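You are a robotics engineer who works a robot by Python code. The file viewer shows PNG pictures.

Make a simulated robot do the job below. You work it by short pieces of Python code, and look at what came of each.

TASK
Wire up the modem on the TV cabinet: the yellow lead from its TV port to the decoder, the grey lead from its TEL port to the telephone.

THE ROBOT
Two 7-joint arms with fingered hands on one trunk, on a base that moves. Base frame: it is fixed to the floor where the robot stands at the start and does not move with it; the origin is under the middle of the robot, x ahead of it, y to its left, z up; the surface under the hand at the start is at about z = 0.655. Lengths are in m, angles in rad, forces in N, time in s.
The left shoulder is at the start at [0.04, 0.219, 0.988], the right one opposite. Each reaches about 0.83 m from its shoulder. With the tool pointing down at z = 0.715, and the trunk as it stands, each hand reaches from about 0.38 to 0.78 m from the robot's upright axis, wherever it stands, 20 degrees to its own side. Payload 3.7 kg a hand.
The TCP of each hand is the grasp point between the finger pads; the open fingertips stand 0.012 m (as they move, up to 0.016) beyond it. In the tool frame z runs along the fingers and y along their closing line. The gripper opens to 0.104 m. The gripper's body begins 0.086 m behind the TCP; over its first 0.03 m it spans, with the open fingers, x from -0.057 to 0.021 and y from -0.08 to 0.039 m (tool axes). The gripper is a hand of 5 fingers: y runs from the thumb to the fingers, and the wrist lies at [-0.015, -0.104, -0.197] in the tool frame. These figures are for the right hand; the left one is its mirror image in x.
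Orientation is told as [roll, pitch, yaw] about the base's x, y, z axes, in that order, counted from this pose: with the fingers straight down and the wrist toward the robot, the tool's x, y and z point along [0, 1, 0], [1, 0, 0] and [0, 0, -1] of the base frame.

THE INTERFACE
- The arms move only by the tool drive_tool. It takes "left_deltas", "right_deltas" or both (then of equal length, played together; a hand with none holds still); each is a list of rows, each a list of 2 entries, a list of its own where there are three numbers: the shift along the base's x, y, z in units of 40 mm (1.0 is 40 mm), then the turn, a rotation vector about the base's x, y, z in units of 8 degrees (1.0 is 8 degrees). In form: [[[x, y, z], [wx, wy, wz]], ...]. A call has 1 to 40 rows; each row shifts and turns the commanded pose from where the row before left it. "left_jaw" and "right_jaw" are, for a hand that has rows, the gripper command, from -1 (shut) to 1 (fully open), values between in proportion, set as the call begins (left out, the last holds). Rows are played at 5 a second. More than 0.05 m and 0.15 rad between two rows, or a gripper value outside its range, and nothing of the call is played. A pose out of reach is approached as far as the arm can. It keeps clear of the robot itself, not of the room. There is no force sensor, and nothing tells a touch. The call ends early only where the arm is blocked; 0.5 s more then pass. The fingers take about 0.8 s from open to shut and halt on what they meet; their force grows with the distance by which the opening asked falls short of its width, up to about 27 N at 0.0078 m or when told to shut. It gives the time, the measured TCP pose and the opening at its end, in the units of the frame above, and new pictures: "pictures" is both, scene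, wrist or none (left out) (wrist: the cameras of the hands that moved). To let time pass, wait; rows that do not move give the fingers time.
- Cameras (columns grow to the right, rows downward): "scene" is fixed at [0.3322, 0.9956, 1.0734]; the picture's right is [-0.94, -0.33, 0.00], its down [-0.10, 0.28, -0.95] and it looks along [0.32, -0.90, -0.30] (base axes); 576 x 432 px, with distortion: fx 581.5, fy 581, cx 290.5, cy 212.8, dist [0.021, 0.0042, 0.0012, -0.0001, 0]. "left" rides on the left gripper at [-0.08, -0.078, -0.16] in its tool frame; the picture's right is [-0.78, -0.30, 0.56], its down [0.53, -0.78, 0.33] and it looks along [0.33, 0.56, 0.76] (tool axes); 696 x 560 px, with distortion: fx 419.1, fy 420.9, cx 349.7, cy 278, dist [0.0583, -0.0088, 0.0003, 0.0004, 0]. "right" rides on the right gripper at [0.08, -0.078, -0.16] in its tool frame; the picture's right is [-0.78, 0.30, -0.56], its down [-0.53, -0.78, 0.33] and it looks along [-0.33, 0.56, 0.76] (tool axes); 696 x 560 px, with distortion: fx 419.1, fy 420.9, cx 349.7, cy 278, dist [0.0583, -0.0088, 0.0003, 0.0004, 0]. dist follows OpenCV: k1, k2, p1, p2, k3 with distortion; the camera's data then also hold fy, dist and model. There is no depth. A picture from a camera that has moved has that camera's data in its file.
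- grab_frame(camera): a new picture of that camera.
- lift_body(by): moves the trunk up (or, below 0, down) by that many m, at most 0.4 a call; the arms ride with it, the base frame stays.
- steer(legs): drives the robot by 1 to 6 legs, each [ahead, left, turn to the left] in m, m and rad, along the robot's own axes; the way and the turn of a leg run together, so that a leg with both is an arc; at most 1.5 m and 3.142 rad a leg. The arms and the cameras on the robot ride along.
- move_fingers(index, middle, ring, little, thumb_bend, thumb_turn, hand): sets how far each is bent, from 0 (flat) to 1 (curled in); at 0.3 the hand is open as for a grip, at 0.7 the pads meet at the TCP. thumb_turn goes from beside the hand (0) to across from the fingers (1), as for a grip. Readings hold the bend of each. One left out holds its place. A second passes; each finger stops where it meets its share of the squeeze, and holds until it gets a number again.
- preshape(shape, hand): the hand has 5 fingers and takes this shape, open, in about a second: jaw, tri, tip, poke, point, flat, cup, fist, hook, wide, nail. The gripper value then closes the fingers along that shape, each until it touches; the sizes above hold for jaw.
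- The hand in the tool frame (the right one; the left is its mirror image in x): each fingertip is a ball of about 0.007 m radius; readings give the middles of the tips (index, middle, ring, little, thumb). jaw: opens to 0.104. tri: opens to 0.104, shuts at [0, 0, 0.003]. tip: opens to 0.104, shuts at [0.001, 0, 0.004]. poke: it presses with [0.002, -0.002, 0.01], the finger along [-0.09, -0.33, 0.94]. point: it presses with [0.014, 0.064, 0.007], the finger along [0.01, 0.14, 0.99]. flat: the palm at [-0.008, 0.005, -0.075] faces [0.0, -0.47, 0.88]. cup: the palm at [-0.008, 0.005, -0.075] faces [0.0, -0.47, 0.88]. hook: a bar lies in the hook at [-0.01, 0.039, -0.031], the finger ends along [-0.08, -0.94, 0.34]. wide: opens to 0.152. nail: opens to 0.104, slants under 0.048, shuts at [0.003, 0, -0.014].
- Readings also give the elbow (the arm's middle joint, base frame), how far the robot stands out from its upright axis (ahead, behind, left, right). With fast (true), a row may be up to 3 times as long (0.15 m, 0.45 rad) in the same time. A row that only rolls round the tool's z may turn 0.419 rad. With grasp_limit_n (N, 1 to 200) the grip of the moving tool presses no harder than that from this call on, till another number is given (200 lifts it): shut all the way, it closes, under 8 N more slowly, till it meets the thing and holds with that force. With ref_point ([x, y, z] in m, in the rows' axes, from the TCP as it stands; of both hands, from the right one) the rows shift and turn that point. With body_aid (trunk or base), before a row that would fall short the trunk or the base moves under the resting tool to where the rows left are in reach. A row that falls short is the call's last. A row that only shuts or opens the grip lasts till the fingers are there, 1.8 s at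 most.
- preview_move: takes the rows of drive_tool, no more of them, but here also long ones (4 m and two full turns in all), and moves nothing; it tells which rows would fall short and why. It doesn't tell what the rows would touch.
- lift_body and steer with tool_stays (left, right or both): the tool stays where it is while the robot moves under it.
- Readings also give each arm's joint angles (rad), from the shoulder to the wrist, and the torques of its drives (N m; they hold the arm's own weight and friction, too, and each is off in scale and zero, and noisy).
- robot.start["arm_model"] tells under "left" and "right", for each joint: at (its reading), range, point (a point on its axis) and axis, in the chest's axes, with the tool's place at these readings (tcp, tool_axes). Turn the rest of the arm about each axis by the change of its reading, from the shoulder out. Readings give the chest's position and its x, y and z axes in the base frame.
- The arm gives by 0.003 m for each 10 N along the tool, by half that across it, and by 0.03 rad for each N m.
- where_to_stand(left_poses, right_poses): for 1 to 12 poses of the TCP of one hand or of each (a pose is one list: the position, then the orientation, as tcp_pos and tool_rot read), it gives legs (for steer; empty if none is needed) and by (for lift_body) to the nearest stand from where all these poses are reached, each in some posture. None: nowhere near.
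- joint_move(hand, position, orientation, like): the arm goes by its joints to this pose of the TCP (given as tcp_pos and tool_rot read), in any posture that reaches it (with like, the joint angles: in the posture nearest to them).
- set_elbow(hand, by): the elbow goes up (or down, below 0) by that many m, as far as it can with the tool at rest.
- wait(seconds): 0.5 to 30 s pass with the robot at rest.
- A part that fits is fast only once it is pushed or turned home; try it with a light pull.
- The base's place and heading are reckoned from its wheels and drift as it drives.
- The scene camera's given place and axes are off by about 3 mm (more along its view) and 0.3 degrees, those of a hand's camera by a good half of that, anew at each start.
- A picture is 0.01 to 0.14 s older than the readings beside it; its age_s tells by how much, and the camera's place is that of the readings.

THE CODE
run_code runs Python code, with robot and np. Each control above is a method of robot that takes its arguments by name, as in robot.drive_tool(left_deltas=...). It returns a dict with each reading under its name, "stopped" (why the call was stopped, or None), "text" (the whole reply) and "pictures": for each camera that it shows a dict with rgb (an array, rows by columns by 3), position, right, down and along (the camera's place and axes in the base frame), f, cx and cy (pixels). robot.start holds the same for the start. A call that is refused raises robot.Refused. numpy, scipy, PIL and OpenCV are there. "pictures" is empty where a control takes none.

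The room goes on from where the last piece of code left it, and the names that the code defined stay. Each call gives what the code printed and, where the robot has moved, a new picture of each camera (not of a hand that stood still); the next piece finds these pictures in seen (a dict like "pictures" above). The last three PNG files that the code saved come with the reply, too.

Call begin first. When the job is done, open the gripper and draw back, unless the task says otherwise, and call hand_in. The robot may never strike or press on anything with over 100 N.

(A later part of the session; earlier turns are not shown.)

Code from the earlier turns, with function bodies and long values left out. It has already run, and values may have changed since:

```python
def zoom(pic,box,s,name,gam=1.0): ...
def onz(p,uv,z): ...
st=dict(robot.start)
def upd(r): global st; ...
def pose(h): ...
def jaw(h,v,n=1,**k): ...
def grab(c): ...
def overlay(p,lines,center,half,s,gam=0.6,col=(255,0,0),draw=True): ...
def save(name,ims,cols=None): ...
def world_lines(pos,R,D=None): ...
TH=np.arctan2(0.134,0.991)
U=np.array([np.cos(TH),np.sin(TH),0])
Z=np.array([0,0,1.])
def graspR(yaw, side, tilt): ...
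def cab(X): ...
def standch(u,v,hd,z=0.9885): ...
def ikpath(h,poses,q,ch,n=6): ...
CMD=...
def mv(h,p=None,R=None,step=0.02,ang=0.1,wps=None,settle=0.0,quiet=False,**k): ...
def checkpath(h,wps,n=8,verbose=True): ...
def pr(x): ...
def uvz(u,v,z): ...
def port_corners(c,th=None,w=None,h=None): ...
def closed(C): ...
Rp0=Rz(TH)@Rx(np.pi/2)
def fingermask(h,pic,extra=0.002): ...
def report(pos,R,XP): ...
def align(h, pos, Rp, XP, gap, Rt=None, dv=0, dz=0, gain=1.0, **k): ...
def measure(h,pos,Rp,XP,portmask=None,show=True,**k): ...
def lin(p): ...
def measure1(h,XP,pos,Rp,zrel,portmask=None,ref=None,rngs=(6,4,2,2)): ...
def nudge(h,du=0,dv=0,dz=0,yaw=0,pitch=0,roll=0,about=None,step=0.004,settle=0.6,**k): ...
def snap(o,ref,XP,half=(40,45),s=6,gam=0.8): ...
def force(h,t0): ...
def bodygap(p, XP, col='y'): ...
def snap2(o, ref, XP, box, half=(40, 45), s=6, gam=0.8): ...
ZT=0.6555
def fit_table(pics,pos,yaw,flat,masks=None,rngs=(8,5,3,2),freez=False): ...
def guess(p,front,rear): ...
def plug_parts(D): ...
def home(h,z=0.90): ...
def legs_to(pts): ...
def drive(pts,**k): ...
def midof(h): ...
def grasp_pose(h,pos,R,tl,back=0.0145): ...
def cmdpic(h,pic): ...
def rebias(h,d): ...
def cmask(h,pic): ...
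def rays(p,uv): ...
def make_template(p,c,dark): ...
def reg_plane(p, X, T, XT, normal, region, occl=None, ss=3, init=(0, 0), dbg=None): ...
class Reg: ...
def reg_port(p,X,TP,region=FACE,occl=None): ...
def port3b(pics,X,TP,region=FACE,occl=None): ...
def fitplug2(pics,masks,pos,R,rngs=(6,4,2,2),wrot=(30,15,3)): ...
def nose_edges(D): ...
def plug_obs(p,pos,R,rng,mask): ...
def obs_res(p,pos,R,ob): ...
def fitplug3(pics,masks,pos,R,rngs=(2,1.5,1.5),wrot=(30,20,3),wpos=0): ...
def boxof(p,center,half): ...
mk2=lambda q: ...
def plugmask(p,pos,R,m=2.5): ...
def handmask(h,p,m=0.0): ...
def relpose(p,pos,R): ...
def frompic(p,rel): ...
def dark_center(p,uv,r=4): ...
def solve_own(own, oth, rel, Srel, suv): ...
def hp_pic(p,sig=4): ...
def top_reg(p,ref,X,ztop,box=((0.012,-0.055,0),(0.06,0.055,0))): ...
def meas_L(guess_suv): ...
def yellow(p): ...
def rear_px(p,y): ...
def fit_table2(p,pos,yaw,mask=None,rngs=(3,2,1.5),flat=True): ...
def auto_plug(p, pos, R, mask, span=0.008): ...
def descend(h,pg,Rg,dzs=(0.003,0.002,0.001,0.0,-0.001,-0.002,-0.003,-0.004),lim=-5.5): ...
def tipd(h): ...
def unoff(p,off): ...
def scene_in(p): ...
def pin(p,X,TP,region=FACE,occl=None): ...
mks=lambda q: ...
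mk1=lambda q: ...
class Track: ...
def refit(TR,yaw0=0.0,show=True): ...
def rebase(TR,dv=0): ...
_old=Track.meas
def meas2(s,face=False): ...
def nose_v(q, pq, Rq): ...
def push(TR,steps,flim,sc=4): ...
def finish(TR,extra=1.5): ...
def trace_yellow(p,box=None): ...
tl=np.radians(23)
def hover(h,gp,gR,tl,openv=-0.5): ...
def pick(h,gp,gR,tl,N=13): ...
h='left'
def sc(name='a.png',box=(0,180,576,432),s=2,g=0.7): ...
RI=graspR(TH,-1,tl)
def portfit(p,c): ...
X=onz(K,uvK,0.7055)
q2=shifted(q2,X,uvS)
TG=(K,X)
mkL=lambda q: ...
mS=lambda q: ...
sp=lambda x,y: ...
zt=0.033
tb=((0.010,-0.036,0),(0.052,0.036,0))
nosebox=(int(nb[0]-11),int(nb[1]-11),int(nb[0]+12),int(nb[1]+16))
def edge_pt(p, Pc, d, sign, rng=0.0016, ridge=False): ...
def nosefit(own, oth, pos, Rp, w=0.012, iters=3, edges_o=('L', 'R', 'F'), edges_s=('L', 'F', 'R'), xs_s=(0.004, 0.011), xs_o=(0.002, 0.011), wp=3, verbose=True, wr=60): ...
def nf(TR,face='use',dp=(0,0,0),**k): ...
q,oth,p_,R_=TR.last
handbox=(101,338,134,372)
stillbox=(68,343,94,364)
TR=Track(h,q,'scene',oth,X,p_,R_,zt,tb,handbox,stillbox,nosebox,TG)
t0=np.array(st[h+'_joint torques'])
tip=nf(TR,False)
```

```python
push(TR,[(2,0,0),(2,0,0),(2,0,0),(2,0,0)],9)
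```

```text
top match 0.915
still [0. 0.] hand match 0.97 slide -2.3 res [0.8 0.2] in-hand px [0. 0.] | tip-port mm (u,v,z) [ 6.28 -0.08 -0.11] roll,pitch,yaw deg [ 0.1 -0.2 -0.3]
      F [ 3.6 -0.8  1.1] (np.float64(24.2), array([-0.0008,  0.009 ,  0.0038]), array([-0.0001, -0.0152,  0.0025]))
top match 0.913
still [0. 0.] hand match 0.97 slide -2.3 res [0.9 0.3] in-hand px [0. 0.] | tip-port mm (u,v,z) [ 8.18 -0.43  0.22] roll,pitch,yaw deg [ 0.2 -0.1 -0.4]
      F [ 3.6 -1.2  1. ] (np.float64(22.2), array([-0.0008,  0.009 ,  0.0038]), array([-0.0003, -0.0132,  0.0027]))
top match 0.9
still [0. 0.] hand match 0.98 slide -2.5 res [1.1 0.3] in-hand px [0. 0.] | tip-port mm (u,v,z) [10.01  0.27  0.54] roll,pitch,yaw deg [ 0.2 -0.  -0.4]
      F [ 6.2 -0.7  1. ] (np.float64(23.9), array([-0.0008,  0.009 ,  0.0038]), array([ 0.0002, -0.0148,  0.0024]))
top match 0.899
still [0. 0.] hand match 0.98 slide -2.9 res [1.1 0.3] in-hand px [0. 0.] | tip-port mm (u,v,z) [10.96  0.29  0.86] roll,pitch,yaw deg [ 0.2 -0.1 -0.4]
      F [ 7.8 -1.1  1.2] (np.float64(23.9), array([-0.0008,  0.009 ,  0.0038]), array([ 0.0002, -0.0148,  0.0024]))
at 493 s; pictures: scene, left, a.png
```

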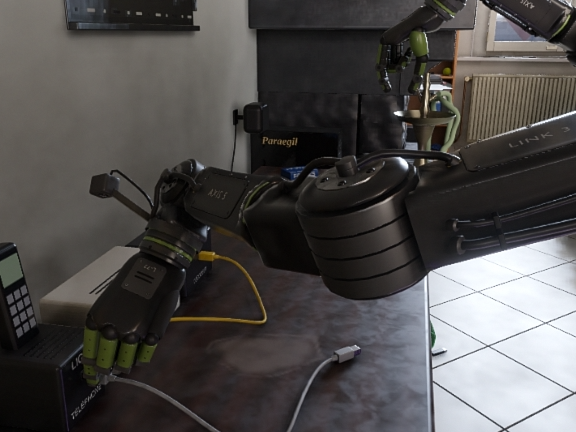

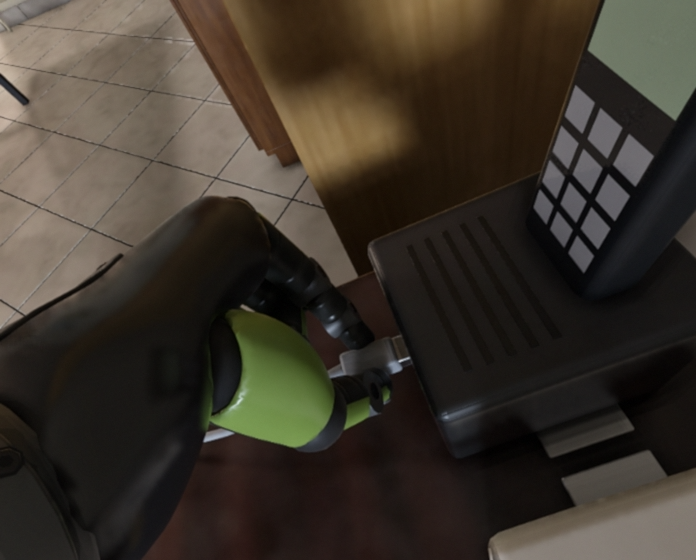

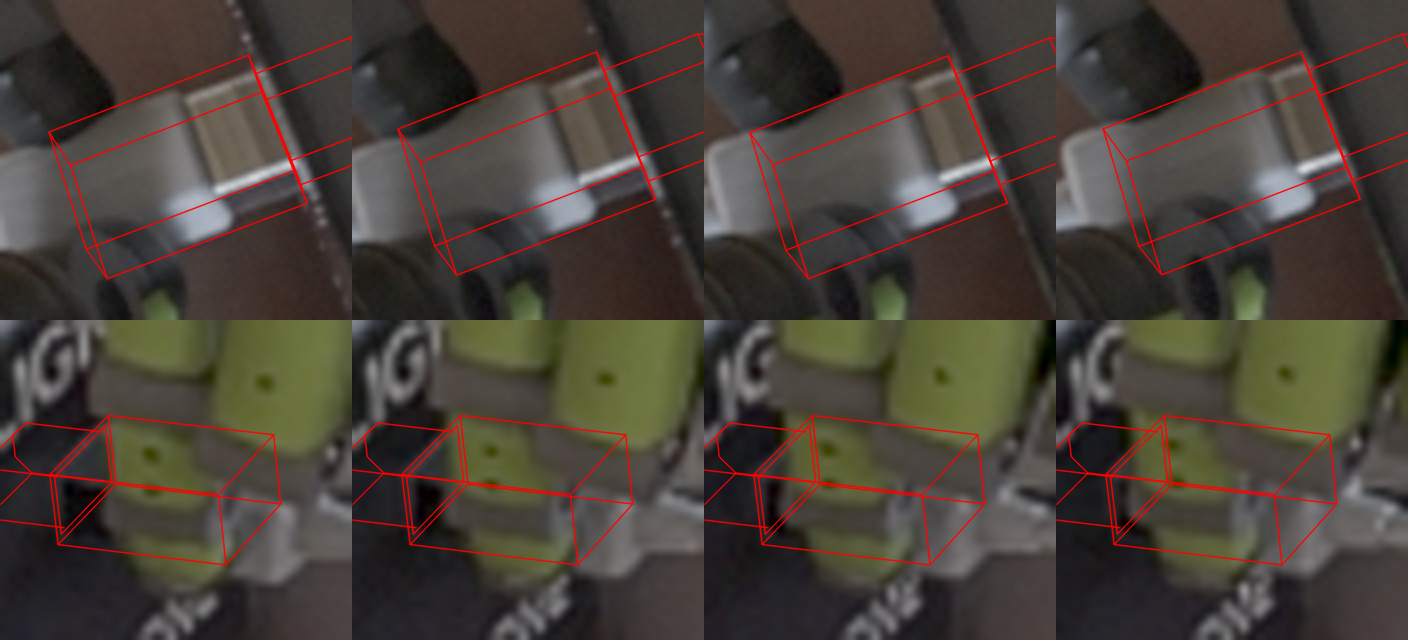

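```python
push(TR,[(1.5,0,-0.2),(1.5,0,-0.2),(1.5,0,0)],10.5)
```

```text
top match 0.9
still [0. 0.] hand match 0.98 slide -2.6 res [1.1 0.3] in-hand px [0. 0.] | tip-port mm (u,v,z) [15.79 -0.15  1.59] roll,pitch,yaw deg [ 0.2 -0.3 -0.4]
      F [ 2.5 -0.5 -1.7] (np.float64(23.1), array([-0.0012,  0.0072,  0.0036]), array([ 0.0024, -0.0156,  0.0028]))
top match 0.913
still [0. 0.] hand match 0.94 slide -1.7 res [1.3 0.4] in-hand px [0. 0.] | tip-port mm (u,v,z) [13.99  0.21  0.61] roll,pitch,yaw deg [ 0.2 -0.1 -0.3]
      F [ 7.  -0.7  0.6] (np.float64(23.3), array([-0.0065,  0.0077,  0.0039]), array([-0.0009, -0.0149,  0.0037]))
top match 0.903
still [-0.6  0.4] hand match 0.94 slide -3.3 res [1.1 0.3] in-hand px [0. 0.] | tip-port mm (u,v,z) [14.56 -0.24  0.92] roll,pitch,yaw deg [ 0.2 -0.1 -0.3]
      F [ 8.  -1.2  0.5] (np.float64(22.5), array([-0.0065,  0.0077,  0.0039]), array([-0.0009, -0.0141,  0.0026]))
at 496 s; pictures: scene, left, a.png
```

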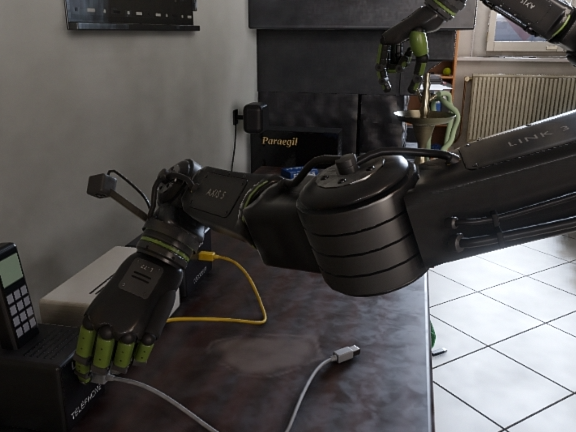

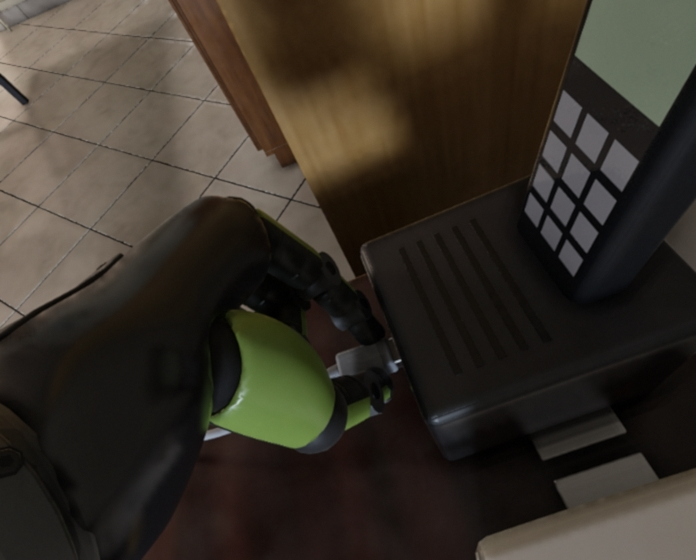

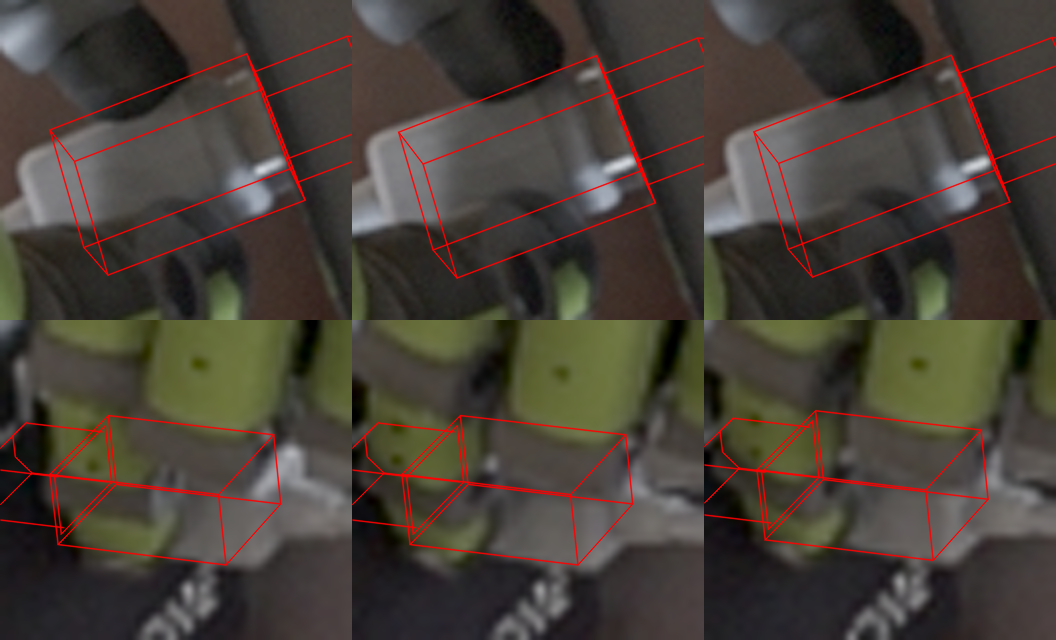

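```python
push(TR,[(-2,0,0),(-2,0,0),(-1.5,0,0)],12,sc=5)
```

```text
top match 0.908
still [-0.4  0.2] hand match 0.94 slide -2.8 res [1.2 0.3] in-hand px [0. 0.] | tip-port mm (u,v,z) [14.54  0.08  0.59] roll,pitch,yaw deg [ 0.1 -0.1 -0.4]
      F [ 7.1 -0.5  0.3] (np.float64(22.5), array([-0.0065,  0.0077,  0.0039]), array([-0.0009, -0.0141,  0.0026]))
top match 0.919
still [0. 0.] hand match 0.93 slide -1.9 res [1.4 0.4] in-hand px [0. 0.] | tip-port mm (u,v,z) [13.77  0.05  0.22] roll,pitch,yaw deg [ 0.2 -0.2 -0.4]
      F [ 3.2 -0.7  0.2] (np.float64(22.5), array([-0.0065,  0.0077,  0.0039]), array([-0.0009, -0.0141,  0.0026]))
top match 0.904
still [0. 0.] hand match 0.98 slide -2.8 res [1.  0.3] in-hand px [0. 0.] | tip-port mm (u,v,z) [13.74 -0.84  0.52] roll,pitch,yaw deg [ 0.1 -0.4 -0.5]
      F [-0.8  1.2 -2.7] (np.float64(23.7), array([-0.0009,  0.0081,  0.0043]), array([-0.002 , -0.0155,  0.0029]))
at 499 s; pictures: scene, a.png
```

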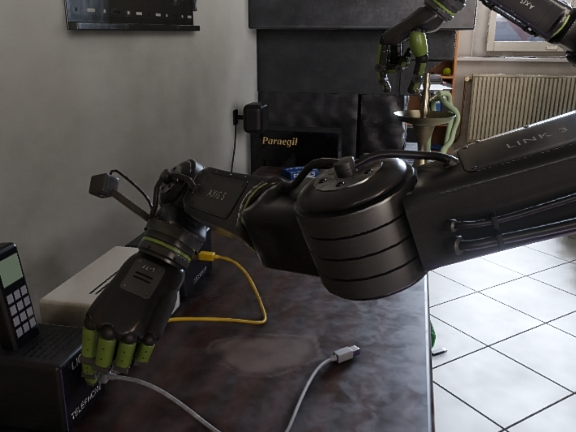

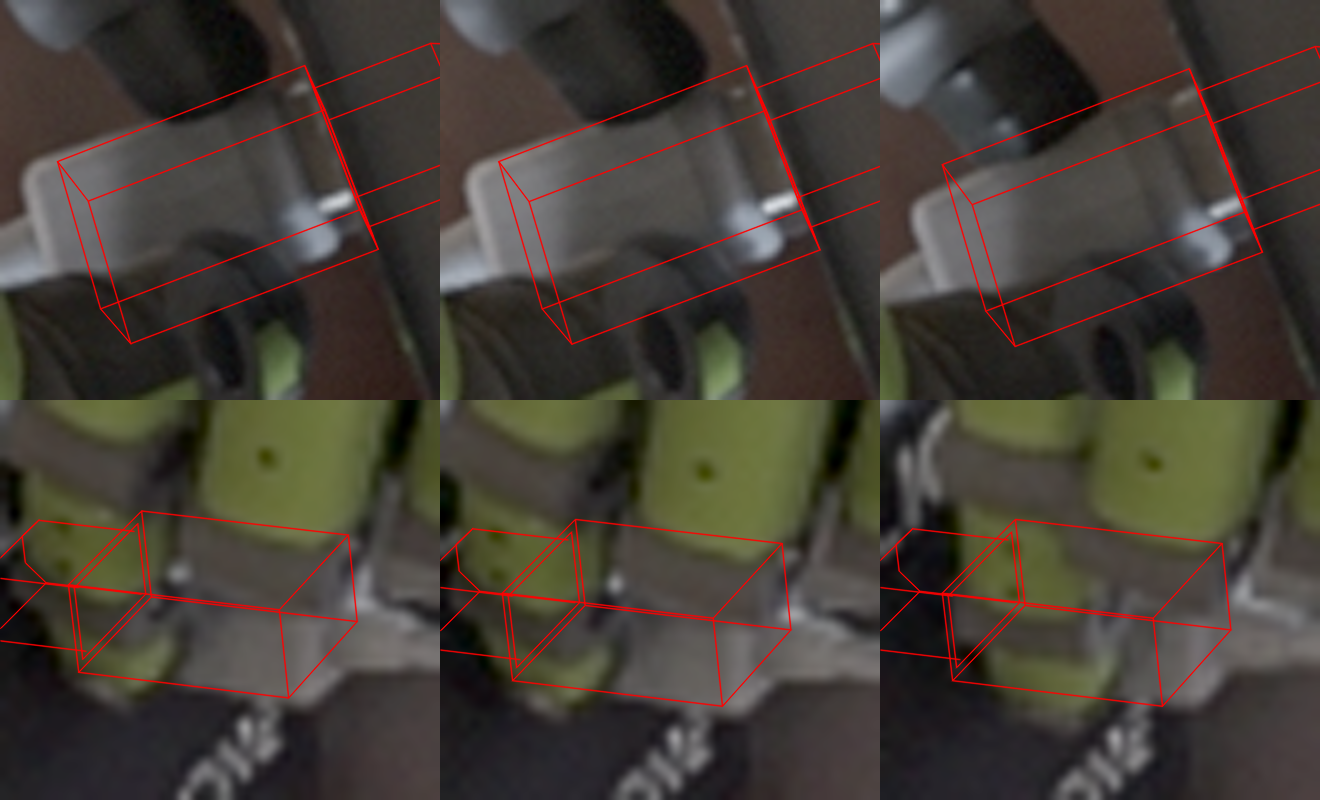

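```python
jaw(h,-1,n=4,grasp_limit_n=19); upd(robot.wait(seconds=0.5)); print(tipd(h),force(h,t0))
push(TR,[(2,0.2,-0.2),(2,0,0),(2,0,0),(1.5,0,0)],10,sc=4)
```

```text
(np.float64(23.7), array([-0.0009,  0.0081,  0.0043]), array([-0.002 , -0.0155,  0.0029])) [-1.6  1.9 -2.2]
top match 0.915
still [0. 0.] hand match 0.98 slide -2.1 res [1.3 0.4] in-hand px [0. 0.] | tip-port mm (u,v,z) [14.12 -0.81  0.05] roll,pitch,yaw deg [ 0.2 -0.3 -0.5]
      F [ 0.7  2.  -2.5] (np.float64(23.0), array([-0.0009,  0.0081,  0.0043]), array([-0.0004, -0.0149,  0.0031]))
top match 0.876
still [0. 0.] hand match 0.98 slide -3.7 res [1.2 0.3] in-hand px [0. 0.] | tip-port mm (u,v,z) [14.78 -0.96  0.4 ] roll,pitch,yaw deg [ 0.1 -0.1 -0.4]
      F [ 3.5  1.4 -0.8] (np.float64(23.0), array([-0.0009,  0.0081,  0.0043]), array([-0.0004, -0.0149,  0.0031]))
top match 0.918
still [0. 0.] hand match 0.98 slide -1.7 res [1.3 0.4] in-hand px [0. 0.] | tip-port mm (u,v,z) [15.58 -0.89  0.37] roll,pitch,yaw deg [ 0.1  0.1 -0.4]
      F [ 7.3  1.2 -1.7] (np.float64(21.4), array([-0.0009,  0.0081,  0.0043]), array([ 0.0002, -0.0132,  0.0029]))
top match 0.9
still [0. 0.] hand match 0.98 slide -2.8 res [1.3 0.4] in-hand px [0. 0.] | tip-port mm (u,v,z) [16.21 -0.43  0.63] roll,pitch,yaw deg [ 0.2  0.2 -0.5]
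      F [ 8.7  1.1 -2. ] (np.float64(21.4), array([-0.0009,  0.0081,  0.0043]), array([ 0.0002, -0.0132,  0.0029]))
at 505 s; pictures: scene, a.png
```

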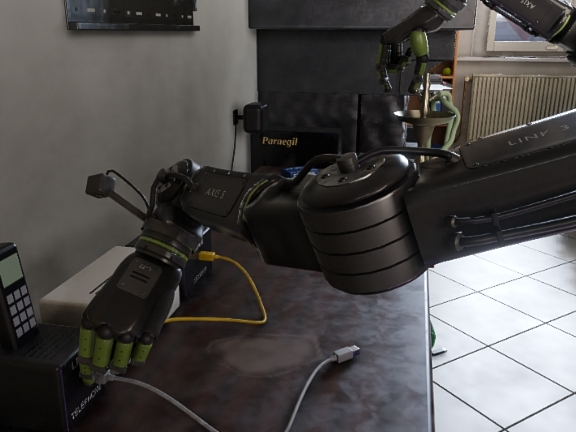

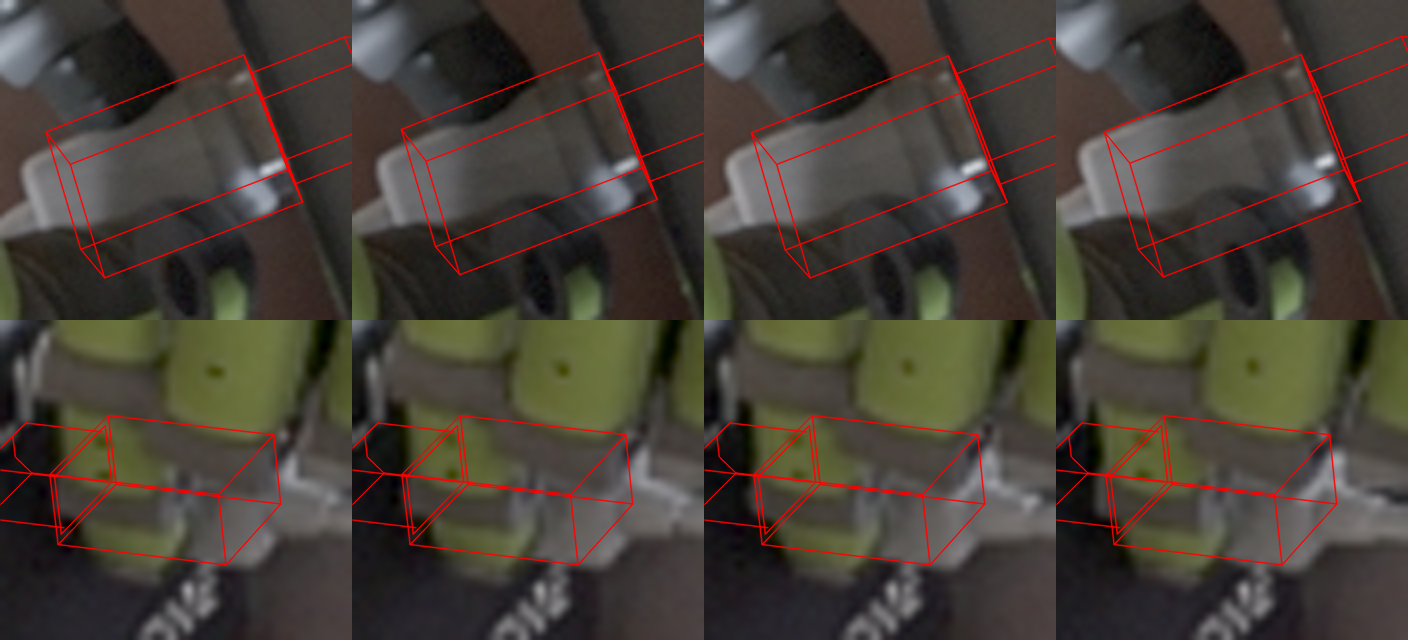

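```python
push(TR,[(1.2,-0.2,0.5),(1.2,0,0.2),(1.2,0,0)],11,sc=5)
```

```text
top match 0.891
still [-1.   0.4] hand match 0.97 slide -3.4 res [0.8 0.2] in-hand px [0. 0.] | tip-port mm (u,v,z) [18.19 -0.67  1.13] roll,pitch,yaw deg [ 0.1  0.1 -0.5]
      F [ 7.4  1.2 -0.4] (np.float64(21.4), array([-0.0009,  0.0081,  0.0043]), array([ 0.0002, -0.0132,  0.0029]))
top match 0.897
still [-1.   0.3] hand match 0.98 slide -3.4 res [0.8 0.2] in-hand px [0. 0.] | tip-port mm (u,v,z) [18.43 -0.74  1.28] roll,pitch,yaw deg [ 0.1  0.1 -0.5]
      F [ 9.1  1.2 -0.3] (np.float64(21.4), array([-0.0009,  0.0081,  0.0043]), array([ 0.0002, -0.0132,  0.0029]))
top match 0.906
still [-2.  1.] hand match 0.97 slide -3.8 res [0.2 0.1] in-hand px [0. 0.] | tip-port mm (u,v,z) [18.69 -1.65  2.17] roll,pitch,yaw deg [ 0.2  0.3 -0.5]
      F [10.7  1.3 -0.3] (np.float64(21.4), array([-0.0009,  0.0081,  0.0043]), array([ 0.0002, -0.0132,  0.0029]))
at 508 s; pictures: scene, a.png
```

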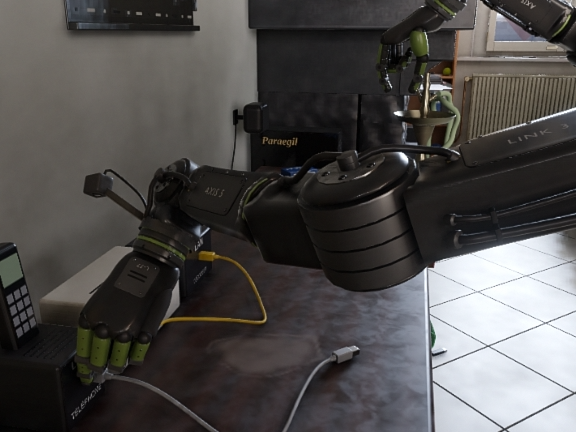

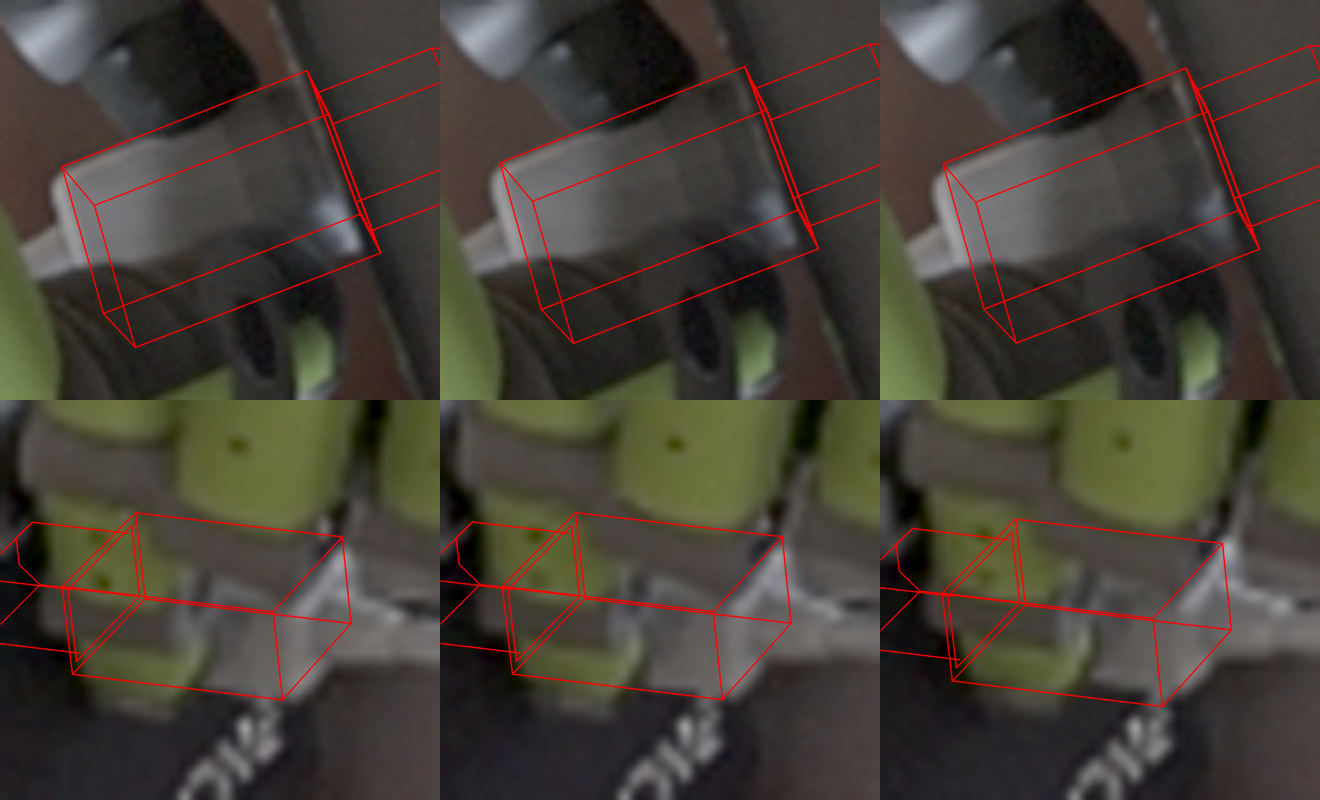

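```python
finish(TR,extra=1.2)
```

```text
F [13.1  1.1 -1. ]
top match 0.896
still [-2.   0.9] hand match 0.98 slide -4.1 res [0.2 0. ] in-hand px [0. 0.] | tip-port mm (u,v,z) [19.09 -1.23  2.27] roll,pitch,yaw deg [ 0.2  0.2 -0.4]
   F [ 7.8  0.9 -2.2]
   F [ 1.9  1.8 -2.8]
   F [-0.1  2.1 -1.3]
   F [-1.8  2.  -1.5]
   F [-3.8  2.  -1.1]
top match 0.883
still [0. 0.] hand match 0.98 slide -3.2 res [1.  0.3] in-hand px [0. 0.] | tip-port mm (u,v,z) [15.83  0.09  0.8 ] roll,pitch,yaw deg [ 0.2 -0.3 -0.6]
   F [0.5 1.4 0.5]
top match 0.856
still [-4.   3.8] hand match 0.93 slide -8.5 res [-1.  -0.3] in-hand px [0. 0.] | tip-port mm (u,v,z) [16.74 -1.8   4.66] roll,pitch,yaw deg [ 0.1 -0.3 -0.4]
at 518 s; pictures: scene, left, a.png
```

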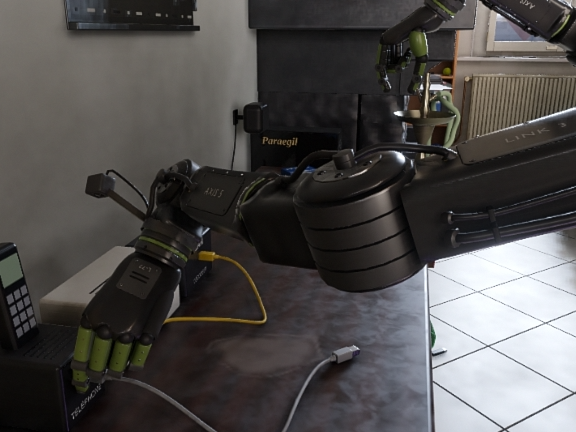

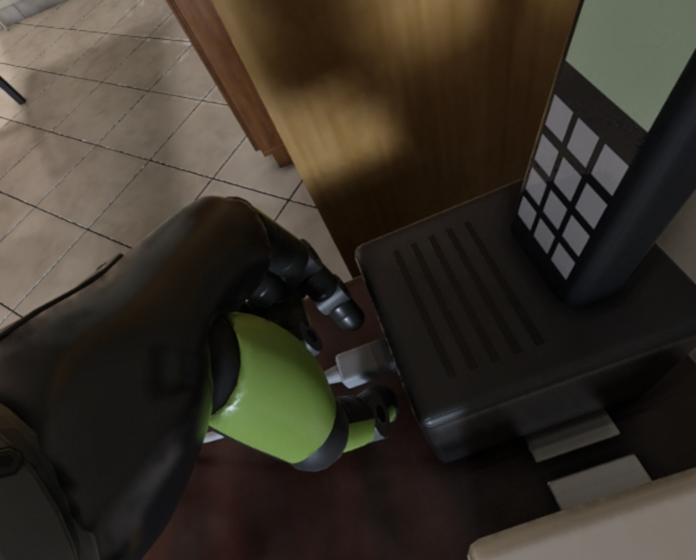

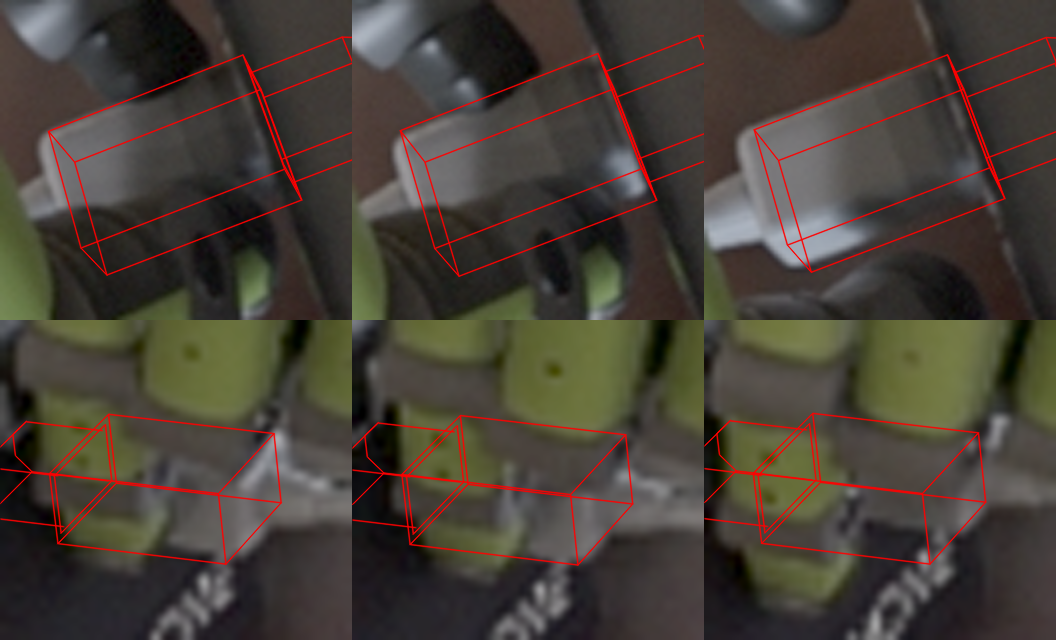

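```python
a,A=CMD[h]
mv(h,wps=[(a+0.03*Z-0.004*U,A),(a+0.06*Z-0.06*U,A)],step=0.008,settle=0.8)
K=grab(h); S=scene_in(grab('scene')); S.update({k:q2[k] for k in('position','right','down','along')})
k1=pin(K,X,TG,occl=None)
ln=world_lines(X,Rp0)
save('a.png',[overlay(k1,ln,X-0.012*U,(44,40),8,0.5),overlay(S,ln,X-0.012*U,(22,20),16,0.5),overlay(k1,[],X-0.012*U,(44,40),8,0.5),overlay(S,[],X-0.012*U,(22,20),16,0.5)],2)
```

```text
left at [0.7273 0.4461 0.7715] lag mm(u,v,z) [ 1.2  0.7 -0.1] rot [ 0.4 -0.1 -0.1] q [ 1.24  0.45 -1.33  1.37  0.63 -2.01  2.62] w 0.0302
match 0.91
at 522 s; pictures: scene, left, a.png
```

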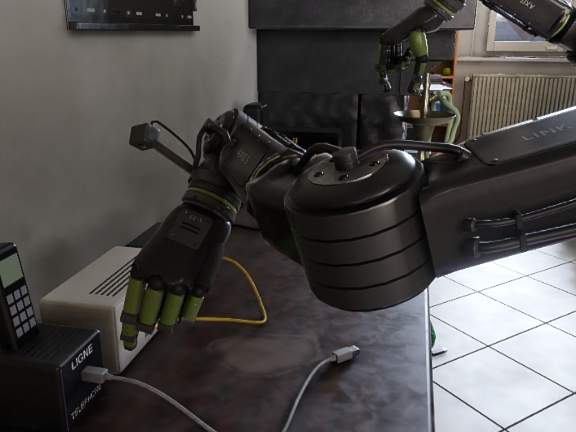

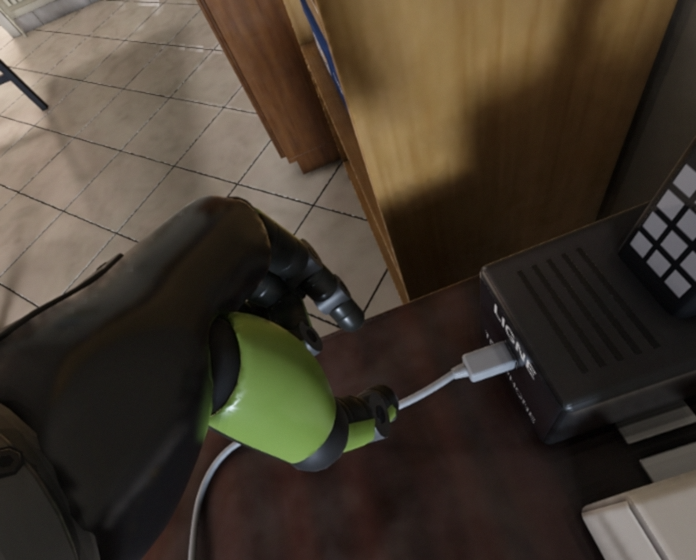

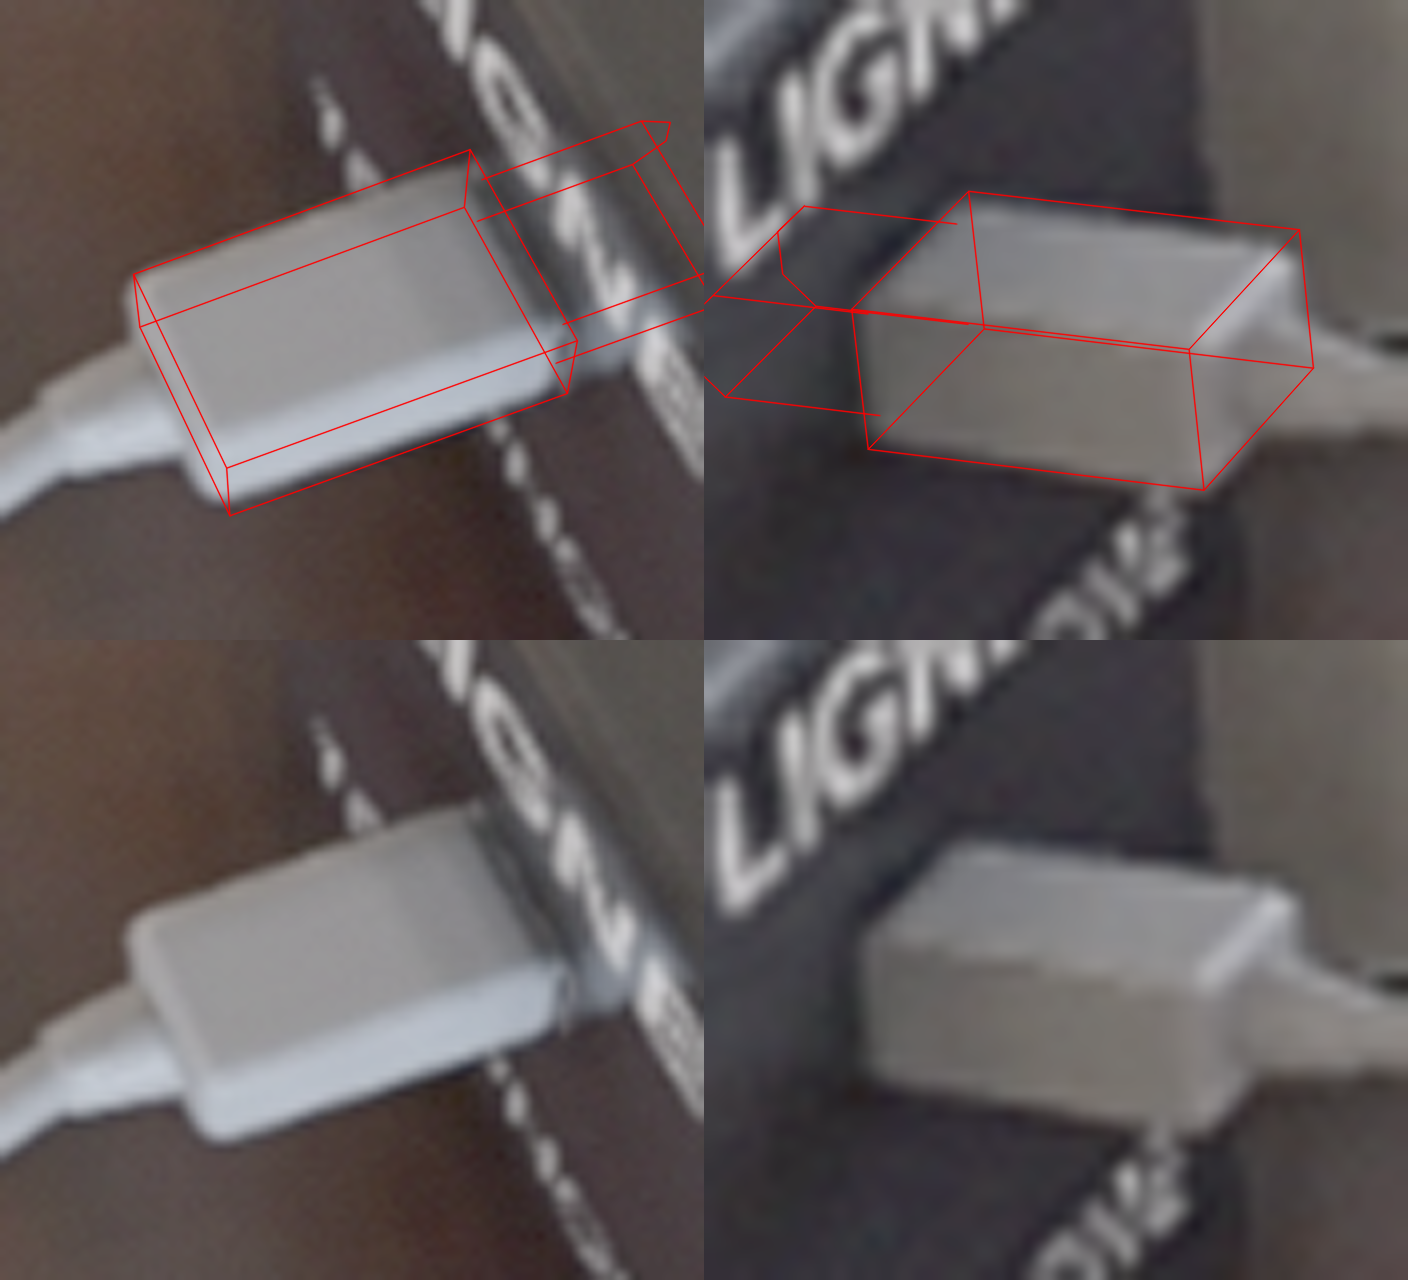

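```python
zoom(S,(315,330,375,375),16,'a.png',0.6)
print(cab(onz(S,(345,351),ZT+0.01)))
```

```text
[0.5299 0.2727 0.6655]
at 522 s; pictures: a.png
```

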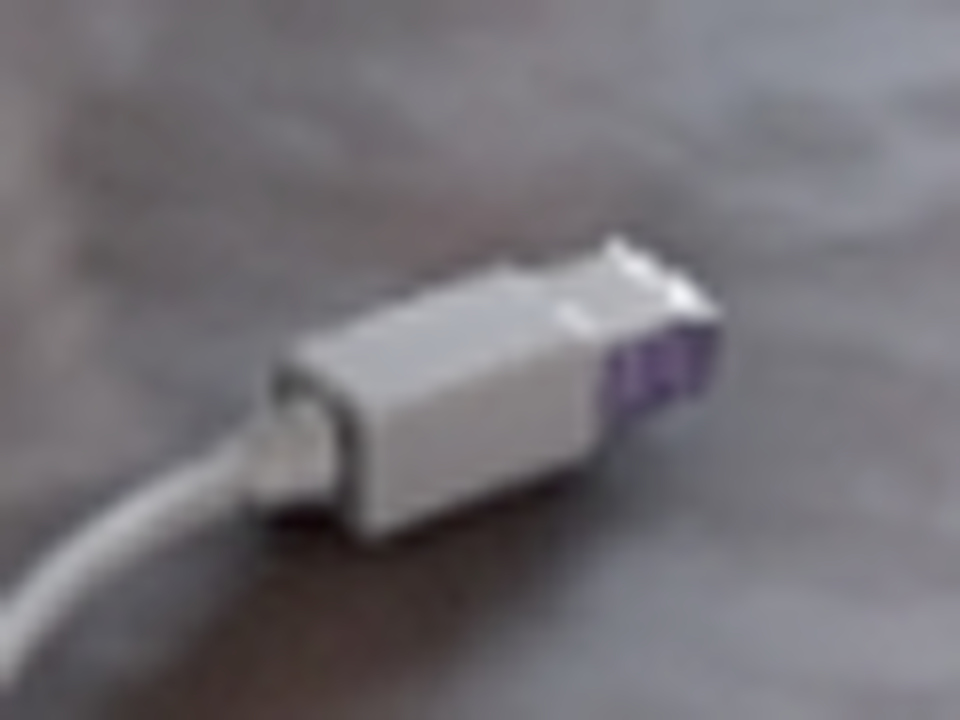

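```python
Ss=scene_in(grab('scene'))
f=lambda x,y:np.array([(x+.5)/16-.5+315,(y+.5)/16-.5+330])
gp,gy=guess(Ss,f(550,305),f(325,380)); gp[2]=ZT+0.0055; print(cab(gp),np.degrees(gy-TH))
gp,gR=fit_table2(Ss,gp,gy,None,rngs=(2,1.5,1.5))
save('a.png',overlay(Ss,world_lines(gp,gR),gp,(30,22),16))
pg,Rg=grasp_pose(h,gp,gR,tl)
a,A=CMD[h]
for u,v,hd in[(0.11,0.30,-10),(0.06,0.30,-10),(0.06,0.15,-10),(0.06,0.06,-10),(0.105,0.06,-10),(0.0,0.2,-10)]:
    ch=standch(u,v,np.radians(hd),st['chest position'][2]); q0=np.array([1.09,0.2,-1.48,1.48,0.5,-1.05,1.62])
    out=ikpath(h,[(pg+0.1*Z,Rg),(pg,Rg)],q0,ch); print((u,v,hd),[(o[0].round(2),round(o[1],4)) for o in out])
```

```text
[0.5262 0.2523 0.661 ] -137.18342966181064
n 33 med 0.12 [0.5249 0.2523 0.661 ] heading -136.2
(0.11, 0.3, -10) [(array([ 1.15,  0.79, -1.38,  1.96,  1.23, -0.83,  0.65]), np.float64(0.0001)), (array([ 0.98,  0.74, -1.46,  1.79,  1.11, -0.64,  0.57]), np.float64(0.0))]
(0.06, 0.3, -10) [(array([ 1.08,  0.71, -1.23,  1.76,  1.33, -0.91,  0.43]), np.float64(0.0001)), (array([ 0.92,  0.66, -1.29,  1.6 ,  1.28, -0.73,  0.29]), np.float64(0.0))]
(0.06, 0.15, -10) [(array([ 0.84,  1.06, -0.96,  1.81,  1.63, -0.96,  0.02]), np.float64(0.0001)), (array([ 0.69,  0.97, -1.01,  1.65,  1.6 , -0.79, -0.16]), np.float64(0.0))]
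(0.06, 0.06, -10) [(array([ 0.69,  1.22, -0.8 ,  1.72,  1.85, -1.  , -0.28]), np.float64(0.0001)), (array([ 0.55,  1.11, -0.85,  1.56,  1.84, -0.87, -0.47]), np.float64(0.0))]
(0.105, 0.06, -10) [(array([ 0.87,  1.4 , -1.13,  1.9 ,  1.95, -0.81, -0.28]), np.float64(0.0001)), (array([ 0.71,  1.28, -1.21,  1.74,  1.97, -0.65, -0.48]), np.float64(0.0))]
(0.0, 0.2, -10) [(array([ 0.92,  0.79, -0.91,  1.54,  1.53, -1.08,  0.  ]), np.float64(0.0001)), (array([ 0.78,  0.71, -0.94,  1.38,  1.52, -0.93, -0.19]), np.float64(0.0))]
at 522 s; pictures: a.png
```

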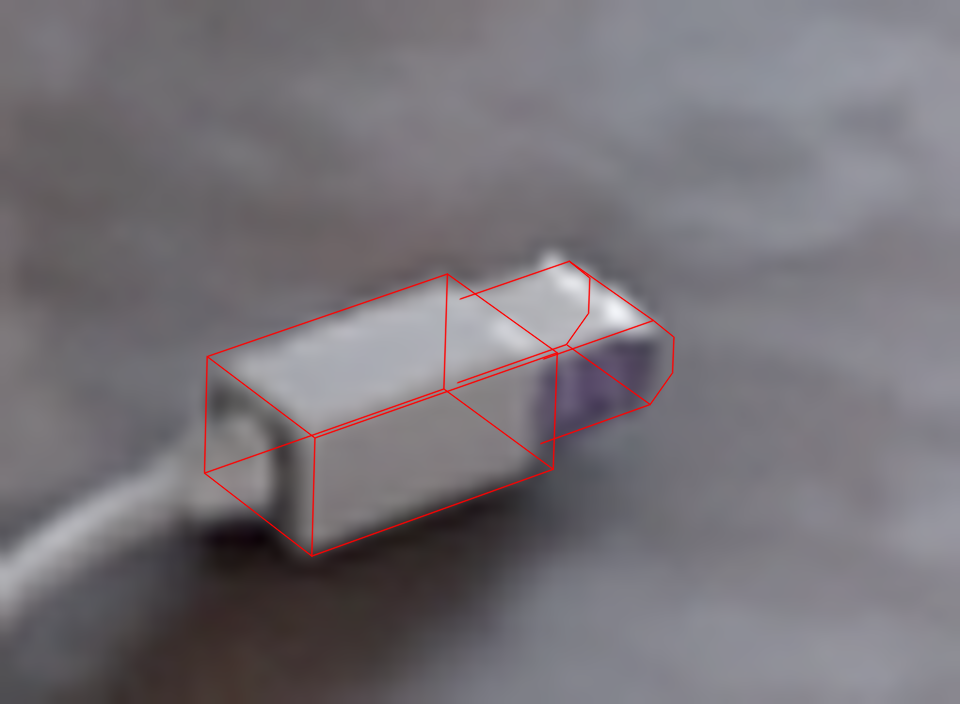

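```python
XT0=uvz(0.803,0.199,0.7055)+uvz(0,0.009,0)
PT=XT0-0.015*U+0.003*Z-RI@midof(h)
def gr(deg): return graspR(TH+np.radians(deg),-1,tl)
path=[(pg+0.1*Z,Rg),(pg,Rg),(pg+0.05*Z,Rg),(uvz(0.57,0.225,0.75),gr(-90)),(uvz(0.64,0.21,0.76),gr(-45)),(PT-0.07*U+0.03*Z,RI),(PT-0.05*U,RI),(PT,RI)]
for u,v,hd in[(0.105,0.06,-10),(0.10,0.10,-10),(0.10,0.10,0)]:
    ch=standch(u,v,np.radians(hd),st['chest position'][2]); q0=np.array([1.09,0.6,-1.3,1.6,1.2,-1.0,0.5])
    out=ikpath(h,path,q0,ch); print((u,v,hd))
    for o in out: print('   ',o[0].round(2),round(o[1],4))
print(cab(pose('right')[0]))
```

```text
(0.105, 0.06, -10)
    [ 0.91  1.41 -1.18  1.9   1.96 -0.81 -0.28] 0.0001
    [ 0.75  1.28 -1.25  1.74  1.98 -0.64 -0.49] 0.0
    [ 0.83  1.35 -1.22  1.84  1.96 -0.71 -0.38] 0.0
    [ 0.76  1.32 -1.12  2.21  0.7  -0.82  1.42] 0.0
    [ 0.85  0.88 -1.07  2.08  0.4  -1.64  2.07] 0.0
    [ 1.05  0.45 -1.16  1.41  0.4  -1.99  2.55] 0.0
    [ 1.04  0.41 -1.19  1.26  0.38 -1.87  2.54] 0.0
    [ 1.12  0.29 -1.19  0.94  0.37 -1.71  2.44] 0.0
(0.1, 0.1, -10)
    [ 0.91  1.31 -1.15  1.93  1.81 -0.81 -0.11] 0.0
    [ 0.75  1.2  -1.22  1.77  1.8  -0.64 -0.29] 0.0
    [ 0.83  1.26 -1.19  1.87  1.8  -0.71 -0.19] 0.0
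    [ 0.73  1.17 -1.05  2.2   0.65 -0.97  1.44] 0.0
    [ 0.82  0.72 -1.02  2.02  0.32 -1.73  2.03] 0.0
    [ 1.1   0.34 -1.2   1.3   0.41 -1.99  2.58] 0.0
    [ 1.09  0.29 -1.22  1.14  0.39 -1.87  2.56] 0.0
    [ 1.17  0.16 -1.23  0.78  0.39 -1.68  2.45] 0.0
(0.1, 0.1, 0)
    [ 0.94  1.   -1.07  1.79  1.71 -0.99 -0.1 ] 0.0
    [ 0.79  0.92 -1.13  1.63  1.68 -0.84 -0.29] 0.0
    [ 0.86  0.97 -1.1   1.73  1.68 -0.91 -0.19] 0.0
    [ 0.76  0.88 -1.    2.07  0.7  -1.07  1.22] 0.0
    [ 0.83  0.46 -1.    1.86  0.23 -1.7   1.86] 0.0
    [ 1.01  0.   -0.95  1.06  0.02 -1.91  2.31] 0.0
    [ 1.02 -0.05 -0.96  0.86  0.01 -1.76  2.33] 0.0
    [ 1.26 -0.3  -0.93  0.13  0.04 -1.37  2.28] 0.0042
[ 0.4917 -0.1334  0.9795]
at 522 s; pictures: none, as the robot has not moved
```

```python
a,A=CMD[h]
wps=[(uvz(0.71,0.45,0.80),gr(-25)),(uvz(0.60,0.46,0.83),gr(-95))]
ok,me,mo=checkpath(h,wps)
if ok:
    mv(h,wps=wps,step=0.02,ang=0.12,settle=0.5)
    drive([(0.06,0.30,None),(0.06,0.06,None),(0.103,0.06,-10)])
    print(cab(pose(h)[0]),np.round(st[h+'_joint angles'],2))
    K=grab(h); S=grab('scene')
    save('a.png',overlay(K,[closed(port_corners(XT0))]+world_lines(gp,gR),uvz(0.7,0.25,0.68),(348,280),2,0.7))
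```

```text
path env 0.070 other 0.328 ik 0.0000 [ 1.28  1.34 -1.38  2.18  1.07 -0.87  1.21] every row is in reach
left at [0.6013 0.4621 0.8295] lag mm(u,v,z) [ 1.3  2.1 -0.5] rot [0.1 0.  0.5] q [ 1.23  1.33 -1.33  2.18  1.05 -0.88  1.22] w 0.0302
base [0.1057 0.0654 0.    ] -10.049782355036028 [0.0946, 0.0826, 1.0454]
[0.5908 0.2235 0.8286] [ 1.22  1.33 -1.33  2.17  1.06 -0.87  1.2 ]
at 530 s; pictures: scene, right, left, a.png
```

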